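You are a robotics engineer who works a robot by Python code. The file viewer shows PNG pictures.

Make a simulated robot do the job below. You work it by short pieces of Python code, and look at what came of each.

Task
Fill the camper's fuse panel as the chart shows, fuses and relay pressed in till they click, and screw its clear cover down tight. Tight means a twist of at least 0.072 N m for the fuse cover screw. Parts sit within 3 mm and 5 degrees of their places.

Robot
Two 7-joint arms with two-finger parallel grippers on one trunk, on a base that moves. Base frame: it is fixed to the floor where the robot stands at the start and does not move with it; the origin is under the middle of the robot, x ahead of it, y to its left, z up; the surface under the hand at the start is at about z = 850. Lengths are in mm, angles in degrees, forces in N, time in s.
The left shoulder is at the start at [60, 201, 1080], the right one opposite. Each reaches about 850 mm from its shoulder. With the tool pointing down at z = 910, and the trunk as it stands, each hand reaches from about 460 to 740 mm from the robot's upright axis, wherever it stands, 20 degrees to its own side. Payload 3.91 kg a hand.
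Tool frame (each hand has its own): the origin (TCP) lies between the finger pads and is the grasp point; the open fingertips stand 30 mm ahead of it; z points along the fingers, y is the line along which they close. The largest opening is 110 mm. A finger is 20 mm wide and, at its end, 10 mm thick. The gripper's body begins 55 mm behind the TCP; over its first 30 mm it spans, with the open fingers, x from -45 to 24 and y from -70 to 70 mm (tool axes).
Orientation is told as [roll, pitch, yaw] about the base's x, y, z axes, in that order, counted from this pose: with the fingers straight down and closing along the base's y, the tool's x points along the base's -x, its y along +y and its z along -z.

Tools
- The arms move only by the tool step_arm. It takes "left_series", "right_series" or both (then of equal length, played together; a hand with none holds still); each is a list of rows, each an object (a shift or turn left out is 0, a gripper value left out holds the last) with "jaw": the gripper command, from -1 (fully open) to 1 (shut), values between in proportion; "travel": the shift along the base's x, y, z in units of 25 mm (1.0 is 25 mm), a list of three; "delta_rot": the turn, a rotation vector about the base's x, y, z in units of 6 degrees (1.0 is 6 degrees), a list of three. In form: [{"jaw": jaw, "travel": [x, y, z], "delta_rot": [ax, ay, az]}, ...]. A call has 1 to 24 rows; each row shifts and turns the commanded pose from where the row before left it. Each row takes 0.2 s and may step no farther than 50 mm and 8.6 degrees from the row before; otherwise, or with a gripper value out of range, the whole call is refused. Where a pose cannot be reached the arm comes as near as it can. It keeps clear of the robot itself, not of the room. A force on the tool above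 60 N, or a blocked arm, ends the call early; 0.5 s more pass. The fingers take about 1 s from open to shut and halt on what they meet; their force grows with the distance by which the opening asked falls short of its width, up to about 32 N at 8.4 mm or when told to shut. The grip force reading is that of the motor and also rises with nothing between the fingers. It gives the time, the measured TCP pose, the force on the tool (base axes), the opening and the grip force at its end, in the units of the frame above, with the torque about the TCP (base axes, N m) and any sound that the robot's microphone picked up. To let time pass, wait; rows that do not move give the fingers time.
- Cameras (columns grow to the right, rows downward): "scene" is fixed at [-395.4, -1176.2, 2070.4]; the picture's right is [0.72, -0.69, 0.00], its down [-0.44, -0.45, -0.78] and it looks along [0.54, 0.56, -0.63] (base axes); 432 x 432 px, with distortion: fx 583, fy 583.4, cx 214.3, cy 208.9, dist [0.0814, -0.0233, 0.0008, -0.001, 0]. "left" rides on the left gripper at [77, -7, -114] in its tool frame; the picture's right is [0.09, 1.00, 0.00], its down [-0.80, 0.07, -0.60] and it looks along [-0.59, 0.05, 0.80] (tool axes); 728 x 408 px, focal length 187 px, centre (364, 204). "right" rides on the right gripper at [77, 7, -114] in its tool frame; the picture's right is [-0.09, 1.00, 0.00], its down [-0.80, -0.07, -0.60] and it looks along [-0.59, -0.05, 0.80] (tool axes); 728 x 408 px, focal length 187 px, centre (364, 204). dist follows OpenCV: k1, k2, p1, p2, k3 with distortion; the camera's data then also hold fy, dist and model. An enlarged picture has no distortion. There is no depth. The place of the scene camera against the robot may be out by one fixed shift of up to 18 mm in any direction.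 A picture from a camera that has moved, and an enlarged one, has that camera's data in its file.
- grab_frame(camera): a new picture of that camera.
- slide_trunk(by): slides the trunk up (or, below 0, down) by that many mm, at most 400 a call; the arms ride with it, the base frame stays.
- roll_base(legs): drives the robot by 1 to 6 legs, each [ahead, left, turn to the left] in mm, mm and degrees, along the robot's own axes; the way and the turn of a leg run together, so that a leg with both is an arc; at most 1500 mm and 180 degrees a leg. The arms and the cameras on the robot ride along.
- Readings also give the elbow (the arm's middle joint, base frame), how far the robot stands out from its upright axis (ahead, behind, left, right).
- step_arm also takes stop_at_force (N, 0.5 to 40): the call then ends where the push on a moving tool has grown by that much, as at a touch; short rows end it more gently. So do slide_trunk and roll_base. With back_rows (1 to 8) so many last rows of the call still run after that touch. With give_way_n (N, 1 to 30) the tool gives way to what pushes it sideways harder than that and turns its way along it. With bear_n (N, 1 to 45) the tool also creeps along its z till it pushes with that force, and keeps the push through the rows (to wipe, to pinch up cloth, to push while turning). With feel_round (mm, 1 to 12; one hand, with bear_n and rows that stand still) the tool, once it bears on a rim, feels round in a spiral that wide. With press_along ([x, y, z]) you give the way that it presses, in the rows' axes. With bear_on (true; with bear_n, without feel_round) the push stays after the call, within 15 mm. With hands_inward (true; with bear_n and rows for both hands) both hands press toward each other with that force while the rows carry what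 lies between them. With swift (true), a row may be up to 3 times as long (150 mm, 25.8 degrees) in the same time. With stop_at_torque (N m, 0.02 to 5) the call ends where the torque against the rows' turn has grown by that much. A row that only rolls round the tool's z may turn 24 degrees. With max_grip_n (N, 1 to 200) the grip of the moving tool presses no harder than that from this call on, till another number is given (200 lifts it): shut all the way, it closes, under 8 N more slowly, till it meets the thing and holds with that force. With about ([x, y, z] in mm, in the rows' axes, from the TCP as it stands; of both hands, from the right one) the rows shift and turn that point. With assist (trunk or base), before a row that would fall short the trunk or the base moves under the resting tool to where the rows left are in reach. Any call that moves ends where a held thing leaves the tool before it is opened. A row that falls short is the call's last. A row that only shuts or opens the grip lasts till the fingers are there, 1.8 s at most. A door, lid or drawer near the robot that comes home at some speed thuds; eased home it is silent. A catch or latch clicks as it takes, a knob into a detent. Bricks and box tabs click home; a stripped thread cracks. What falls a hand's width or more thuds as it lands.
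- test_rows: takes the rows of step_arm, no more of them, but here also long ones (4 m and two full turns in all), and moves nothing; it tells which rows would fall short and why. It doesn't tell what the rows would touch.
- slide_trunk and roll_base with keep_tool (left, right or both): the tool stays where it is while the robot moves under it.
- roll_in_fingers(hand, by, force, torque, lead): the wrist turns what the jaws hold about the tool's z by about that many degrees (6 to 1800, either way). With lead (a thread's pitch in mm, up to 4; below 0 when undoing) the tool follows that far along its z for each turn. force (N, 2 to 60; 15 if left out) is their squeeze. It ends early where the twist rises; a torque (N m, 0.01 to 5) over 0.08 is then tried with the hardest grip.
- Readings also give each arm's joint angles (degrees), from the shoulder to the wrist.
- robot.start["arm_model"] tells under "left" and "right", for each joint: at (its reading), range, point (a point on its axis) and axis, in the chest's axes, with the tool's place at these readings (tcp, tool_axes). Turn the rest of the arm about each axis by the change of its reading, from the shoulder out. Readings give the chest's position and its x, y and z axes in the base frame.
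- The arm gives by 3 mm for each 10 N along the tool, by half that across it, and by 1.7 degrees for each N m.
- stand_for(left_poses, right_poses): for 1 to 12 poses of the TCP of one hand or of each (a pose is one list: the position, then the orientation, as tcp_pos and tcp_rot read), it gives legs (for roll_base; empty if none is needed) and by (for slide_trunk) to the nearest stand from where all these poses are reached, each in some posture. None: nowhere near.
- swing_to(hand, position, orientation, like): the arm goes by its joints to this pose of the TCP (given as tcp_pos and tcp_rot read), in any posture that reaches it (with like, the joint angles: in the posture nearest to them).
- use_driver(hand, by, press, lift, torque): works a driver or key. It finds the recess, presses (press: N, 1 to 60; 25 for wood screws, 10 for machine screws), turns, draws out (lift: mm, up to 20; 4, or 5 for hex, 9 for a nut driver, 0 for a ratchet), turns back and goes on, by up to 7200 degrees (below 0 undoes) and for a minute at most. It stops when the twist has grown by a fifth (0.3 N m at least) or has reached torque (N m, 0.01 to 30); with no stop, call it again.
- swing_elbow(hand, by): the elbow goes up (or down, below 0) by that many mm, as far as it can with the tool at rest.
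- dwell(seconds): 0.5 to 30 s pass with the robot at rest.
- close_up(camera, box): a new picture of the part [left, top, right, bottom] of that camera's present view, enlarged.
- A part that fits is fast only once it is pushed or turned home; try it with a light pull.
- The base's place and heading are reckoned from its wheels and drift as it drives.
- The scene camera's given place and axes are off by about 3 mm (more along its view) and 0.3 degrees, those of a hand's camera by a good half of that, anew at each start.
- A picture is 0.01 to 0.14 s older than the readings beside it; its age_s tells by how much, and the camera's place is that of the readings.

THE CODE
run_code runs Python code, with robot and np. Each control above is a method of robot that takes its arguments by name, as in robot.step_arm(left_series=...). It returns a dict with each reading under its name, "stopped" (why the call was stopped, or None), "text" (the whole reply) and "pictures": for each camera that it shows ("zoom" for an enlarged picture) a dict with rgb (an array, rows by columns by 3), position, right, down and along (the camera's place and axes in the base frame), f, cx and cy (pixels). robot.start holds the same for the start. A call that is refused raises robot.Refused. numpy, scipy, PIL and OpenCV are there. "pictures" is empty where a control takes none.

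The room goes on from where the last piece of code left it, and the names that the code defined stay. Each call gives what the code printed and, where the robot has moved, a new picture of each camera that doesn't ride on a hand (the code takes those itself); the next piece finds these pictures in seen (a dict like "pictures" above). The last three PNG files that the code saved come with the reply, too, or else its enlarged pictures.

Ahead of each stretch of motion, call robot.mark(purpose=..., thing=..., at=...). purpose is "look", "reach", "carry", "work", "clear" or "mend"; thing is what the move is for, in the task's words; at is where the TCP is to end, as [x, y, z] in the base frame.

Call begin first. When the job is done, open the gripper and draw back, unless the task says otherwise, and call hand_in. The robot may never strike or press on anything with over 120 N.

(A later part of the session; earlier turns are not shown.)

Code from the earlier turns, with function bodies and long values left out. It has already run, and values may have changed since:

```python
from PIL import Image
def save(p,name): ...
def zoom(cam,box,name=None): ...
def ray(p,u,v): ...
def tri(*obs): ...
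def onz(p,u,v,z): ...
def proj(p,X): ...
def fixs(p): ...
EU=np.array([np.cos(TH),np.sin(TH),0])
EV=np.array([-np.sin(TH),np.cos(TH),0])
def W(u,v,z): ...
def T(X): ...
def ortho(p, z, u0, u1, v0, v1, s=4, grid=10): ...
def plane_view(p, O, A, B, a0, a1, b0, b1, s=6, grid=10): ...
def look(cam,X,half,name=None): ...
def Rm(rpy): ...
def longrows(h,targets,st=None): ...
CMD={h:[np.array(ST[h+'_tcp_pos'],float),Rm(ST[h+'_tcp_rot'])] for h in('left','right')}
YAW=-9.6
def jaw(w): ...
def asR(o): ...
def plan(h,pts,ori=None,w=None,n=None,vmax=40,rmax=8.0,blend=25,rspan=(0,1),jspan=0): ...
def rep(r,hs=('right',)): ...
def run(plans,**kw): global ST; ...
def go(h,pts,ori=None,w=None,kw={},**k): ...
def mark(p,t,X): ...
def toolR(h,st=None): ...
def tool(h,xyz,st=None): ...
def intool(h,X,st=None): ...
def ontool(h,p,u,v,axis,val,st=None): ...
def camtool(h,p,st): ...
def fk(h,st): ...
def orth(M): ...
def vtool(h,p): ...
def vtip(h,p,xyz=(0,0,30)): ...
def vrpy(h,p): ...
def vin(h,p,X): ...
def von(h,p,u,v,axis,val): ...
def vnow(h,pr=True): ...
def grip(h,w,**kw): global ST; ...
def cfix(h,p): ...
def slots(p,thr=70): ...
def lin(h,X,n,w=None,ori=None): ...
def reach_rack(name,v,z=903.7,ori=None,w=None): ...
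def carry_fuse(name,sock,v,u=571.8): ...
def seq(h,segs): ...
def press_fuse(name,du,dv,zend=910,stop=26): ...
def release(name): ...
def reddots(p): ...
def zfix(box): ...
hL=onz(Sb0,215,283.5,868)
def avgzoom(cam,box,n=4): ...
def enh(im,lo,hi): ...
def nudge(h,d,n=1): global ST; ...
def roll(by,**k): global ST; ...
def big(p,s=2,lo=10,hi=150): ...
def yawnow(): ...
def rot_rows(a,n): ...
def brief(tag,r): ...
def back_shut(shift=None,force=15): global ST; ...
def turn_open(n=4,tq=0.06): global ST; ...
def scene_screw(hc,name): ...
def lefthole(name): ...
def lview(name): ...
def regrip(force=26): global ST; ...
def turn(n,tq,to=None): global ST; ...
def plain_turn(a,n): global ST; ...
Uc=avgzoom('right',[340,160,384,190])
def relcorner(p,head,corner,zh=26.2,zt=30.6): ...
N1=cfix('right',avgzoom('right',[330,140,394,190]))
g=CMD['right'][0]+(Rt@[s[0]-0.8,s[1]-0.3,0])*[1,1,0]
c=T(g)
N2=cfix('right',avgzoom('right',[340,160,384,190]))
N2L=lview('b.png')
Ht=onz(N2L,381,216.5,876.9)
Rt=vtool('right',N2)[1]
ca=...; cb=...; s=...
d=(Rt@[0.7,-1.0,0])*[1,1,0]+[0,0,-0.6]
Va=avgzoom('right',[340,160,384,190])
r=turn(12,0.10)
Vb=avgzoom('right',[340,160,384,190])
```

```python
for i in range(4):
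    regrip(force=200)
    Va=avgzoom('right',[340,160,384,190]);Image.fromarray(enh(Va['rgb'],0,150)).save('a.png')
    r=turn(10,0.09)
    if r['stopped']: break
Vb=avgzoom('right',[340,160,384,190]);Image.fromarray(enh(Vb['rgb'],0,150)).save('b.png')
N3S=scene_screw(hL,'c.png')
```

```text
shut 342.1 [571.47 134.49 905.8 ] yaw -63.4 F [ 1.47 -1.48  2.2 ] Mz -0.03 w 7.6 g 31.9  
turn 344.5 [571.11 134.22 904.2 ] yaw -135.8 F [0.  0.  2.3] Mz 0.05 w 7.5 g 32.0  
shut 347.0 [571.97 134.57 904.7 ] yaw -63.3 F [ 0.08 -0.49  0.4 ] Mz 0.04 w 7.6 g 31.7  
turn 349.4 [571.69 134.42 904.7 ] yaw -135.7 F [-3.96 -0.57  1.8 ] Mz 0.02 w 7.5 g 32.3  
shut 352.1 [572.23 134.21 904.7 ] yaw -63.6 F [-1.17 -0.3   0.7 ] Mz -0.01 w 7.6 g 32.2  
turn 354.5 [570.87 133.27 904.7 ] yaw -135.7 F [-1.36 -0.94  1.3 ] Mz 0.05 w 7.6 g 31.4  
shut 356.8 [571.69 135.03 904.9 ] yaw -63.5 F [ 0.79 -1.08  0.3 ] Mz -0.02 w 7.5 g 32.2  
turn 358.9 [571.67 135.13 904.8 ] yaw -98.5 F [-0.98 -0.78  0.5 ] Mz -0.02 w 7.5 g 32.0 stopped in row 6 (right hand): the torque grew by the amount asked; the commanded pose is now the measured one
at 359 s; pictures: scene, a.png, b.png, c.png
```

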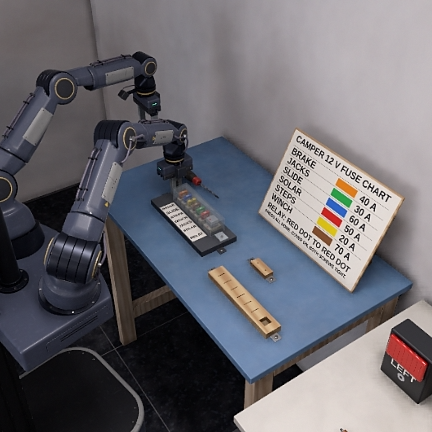

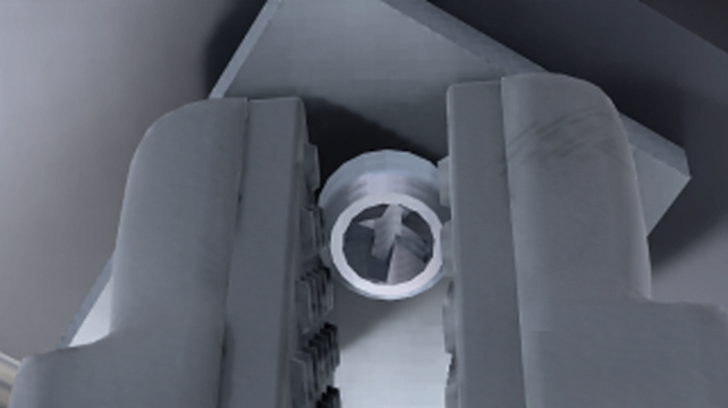

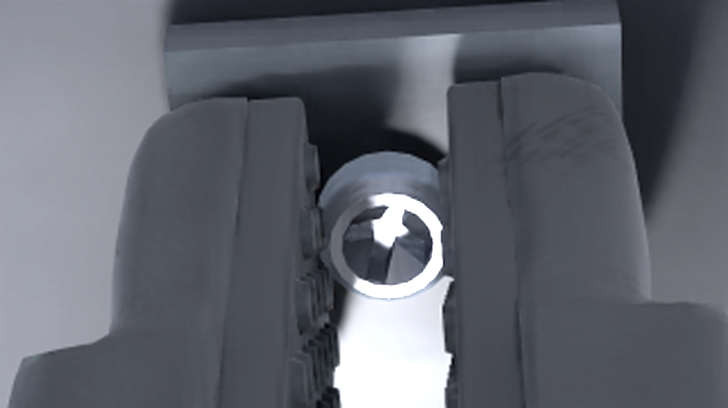

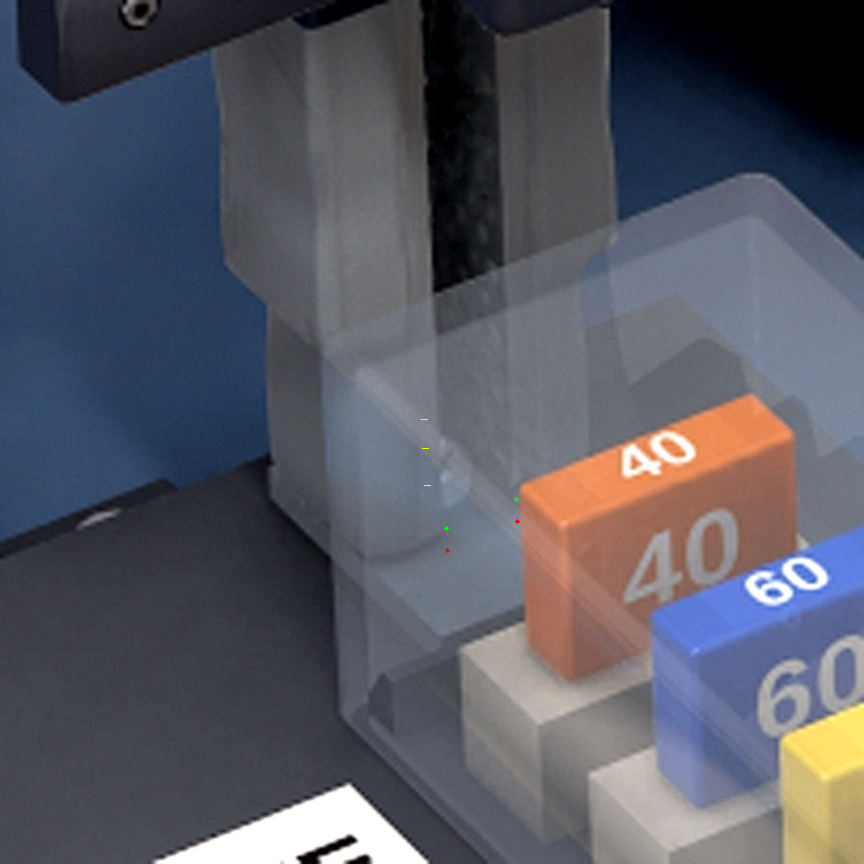

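```python
r=plain_turn(26,10)
Vc=avgzoom('right',[340,160,384,190]);Image.fromarray(enh(Vc['rgb'],0,150)).save('a.png')
N4L=lview('b.png')
N4S=scene_screw(hL,'c.png')
```

```text
right t 361.3 uvz [571.37 135.08 904.8 ] cmd [572.98 135.75 902.6 ] rot [-0.1, 0.2, -124.7] F [-2.14 -0.56 -0.4 ] M [-0.01, -0.02, 0.04] w 7.6 g 32.2 stop None
    ["right joints allow a turn about the tool's z of: [40.0, -340.0]"]
at 361 s; pictures: scene, a.png, b.png, c.png
```

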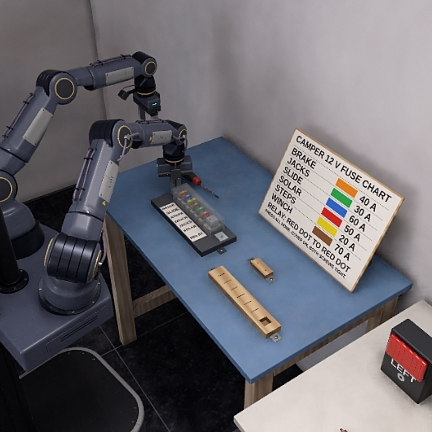

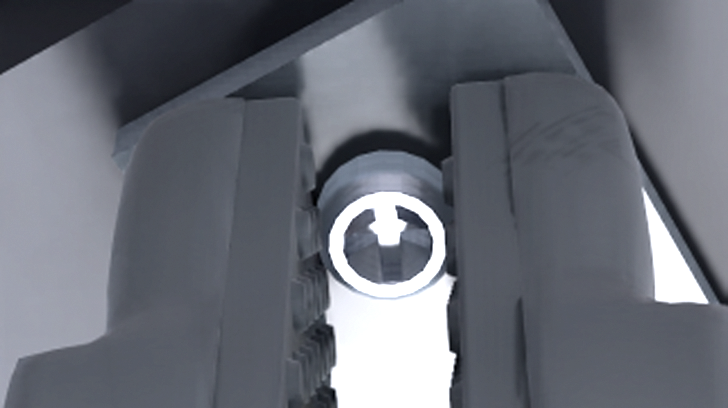

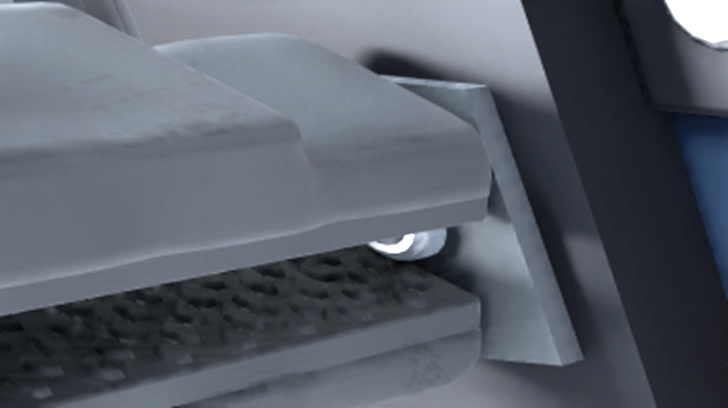

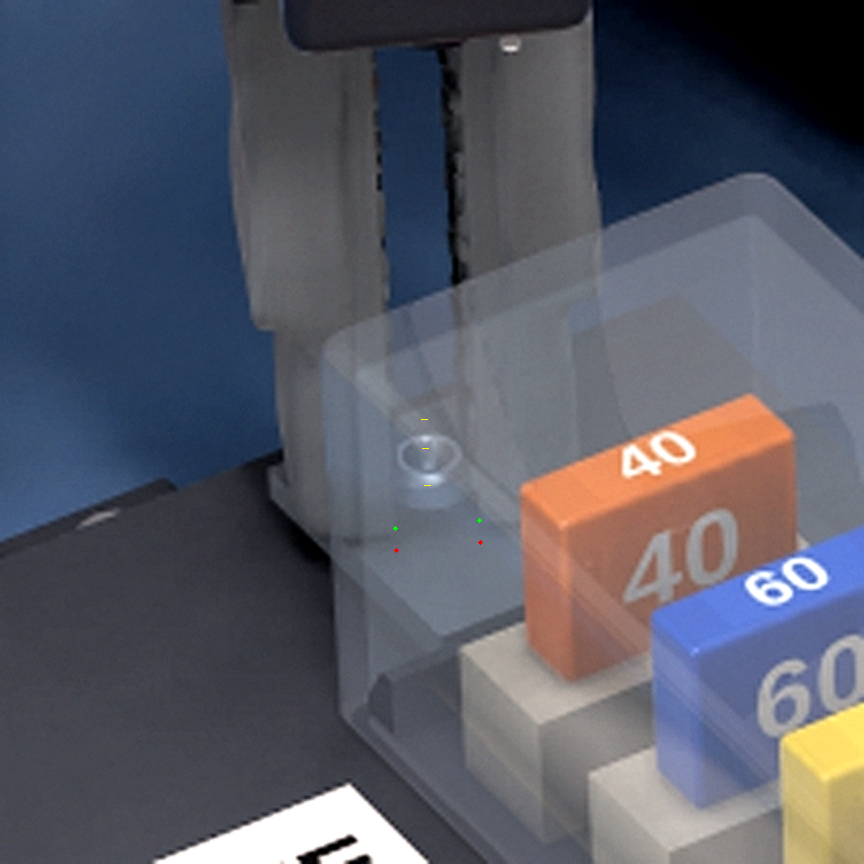

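```python
YA=YAW-85
r=regrip(force=200)
r=turn(4,0.11,to=yawnow()-12)
r=plain_turn(yawnow()+122,6)
Vd=avgzoom('right',[340,160,384,190]);Image.fromarray(enh(Vd['rgb'],0,150)).save('a.png')
def headview(p,px):
    c_=onz(p,*px,p['position'][2]-141)
    return plane_view(p,c_,-EV,-EU,-5,5,-5,5,s=36,grid=0)
Image.fromarray(enh(np.hstack([headview(Uc,(387.5,251)),headview(Vc,(387,244)),headview(Vd,(387,246))]),0,110)).save('b.png')
```

```text
shut 363.4 [571.64 134.72 904.8 ] yaw -94.8 F [-2.2  -0.17 -0.3 ] Mz -0.02 w 7.6 g 32.0  
turn 364.6 [571.97 133.96 904.5 ] yaw -100.7 F [-2.1  -1.37  0.  ] Mz -0.06 w 7.4 g 32.0 stopped in row 3 (right hand): the torque grew by the amount asked; the commanded pose is now the measured one 
right t 366.2 uvz [571.62 134.21 904.5 ] cmd [572.98 135.75 902.6 ] rot [-0.3, 0.8, -121.8] F [0.26 0.86 0.1 ] M [0.03, 0.01, 0.08] w 7.9 g 32.3 stop None
    ["right joints allow a turn about the tool's z of: [40.0, -340.0]"]
at 366 s; pictures: scene, a.png, b.png
```

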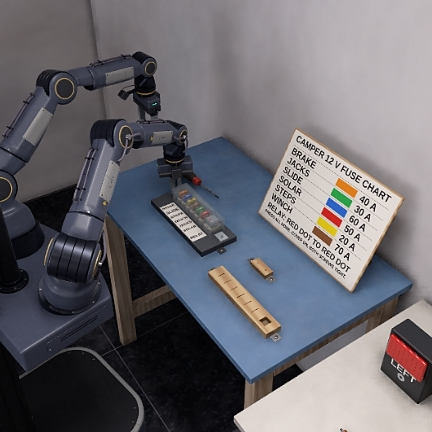

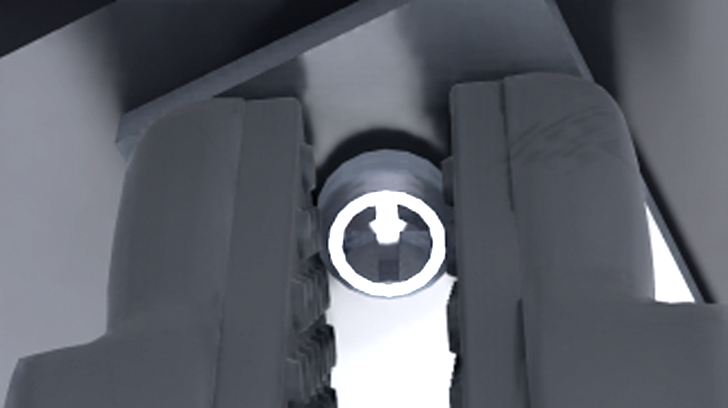

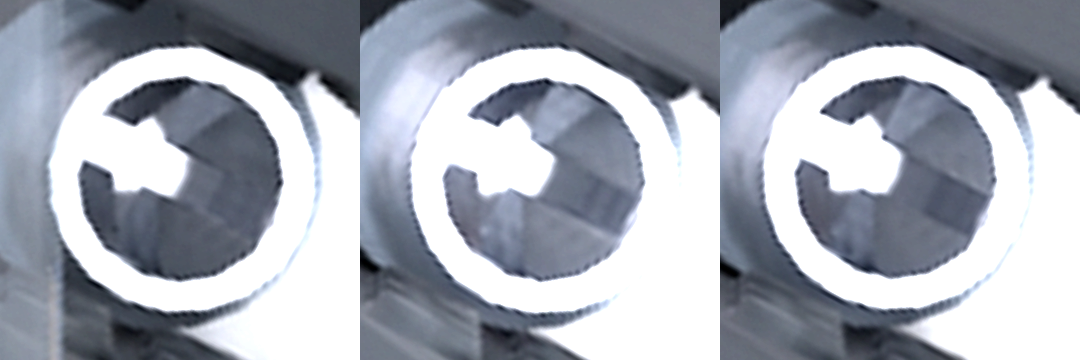

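```python
c=T(CMD['right'][0]);g=W(530,-20,1060)
mark('clear','second cover screw',g)
r=grip('right',15)
CMD['right'][1]=Rm(r['right_tcp_rot'])
r=go('right',[W(c[0],c[1],985),g],YAW,80,blend=25,rspan=(0.22,1),jspan=0.25)
Zf=look('right',W(560,0,885),150,'a.png')
Sf=look('scene',W(590,20,885),58,'b.png')
Lf=lview('c.png')
```

```text
right t 366.9 uvz [571.17 133.32 904.5 ] cmd [572.98 135.75 902.6 ] rot [-0.2, 0.6, -122.0] F [ 0.38  0.17 -0.2 ] M [-0.03, -0.02, -0.01] w 14.4 g 0.1 stop None
    ["right joints allow a turn about the tool's z of: [40.0, -340.0]"]
right t 371.2 uvz [ 527.76  -23.21 1060.8 ] cmd [ 530.  -20. 1060.] rot [0.2, -0.1, -9.4] F [-0.31 -0.56 -0.5 ] M [-0.01, 0.01, 0.03] w 80.6 g 0.1 stop None
    ["right joints allow a turn about the tool's z of: [190.0, -220.0]"]
at 371 s; pictures: scene, a.png, b.png, c.png
```

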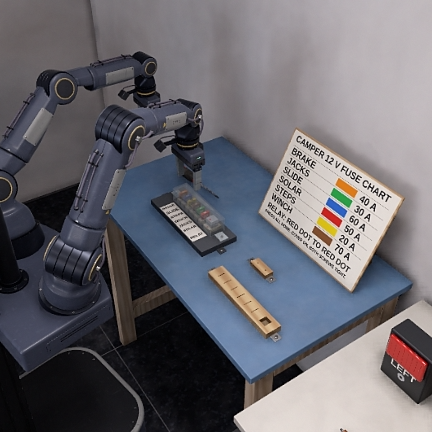

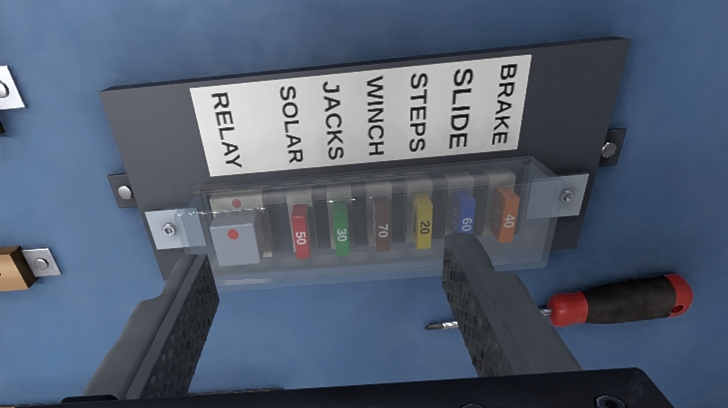

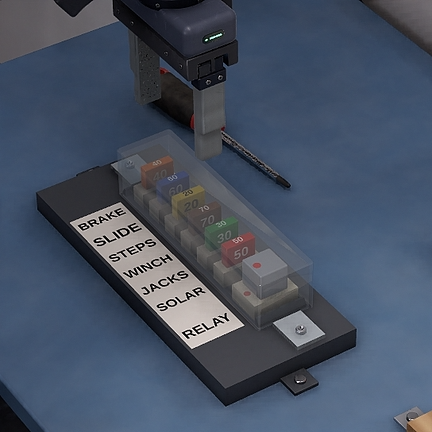

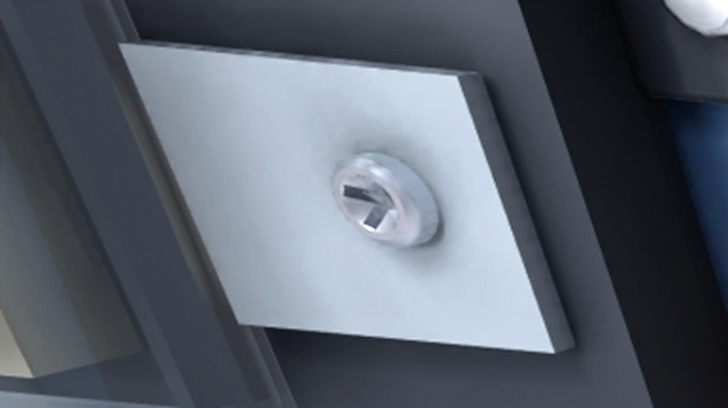

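Request:
hand_in()

```text
Handed in.
```

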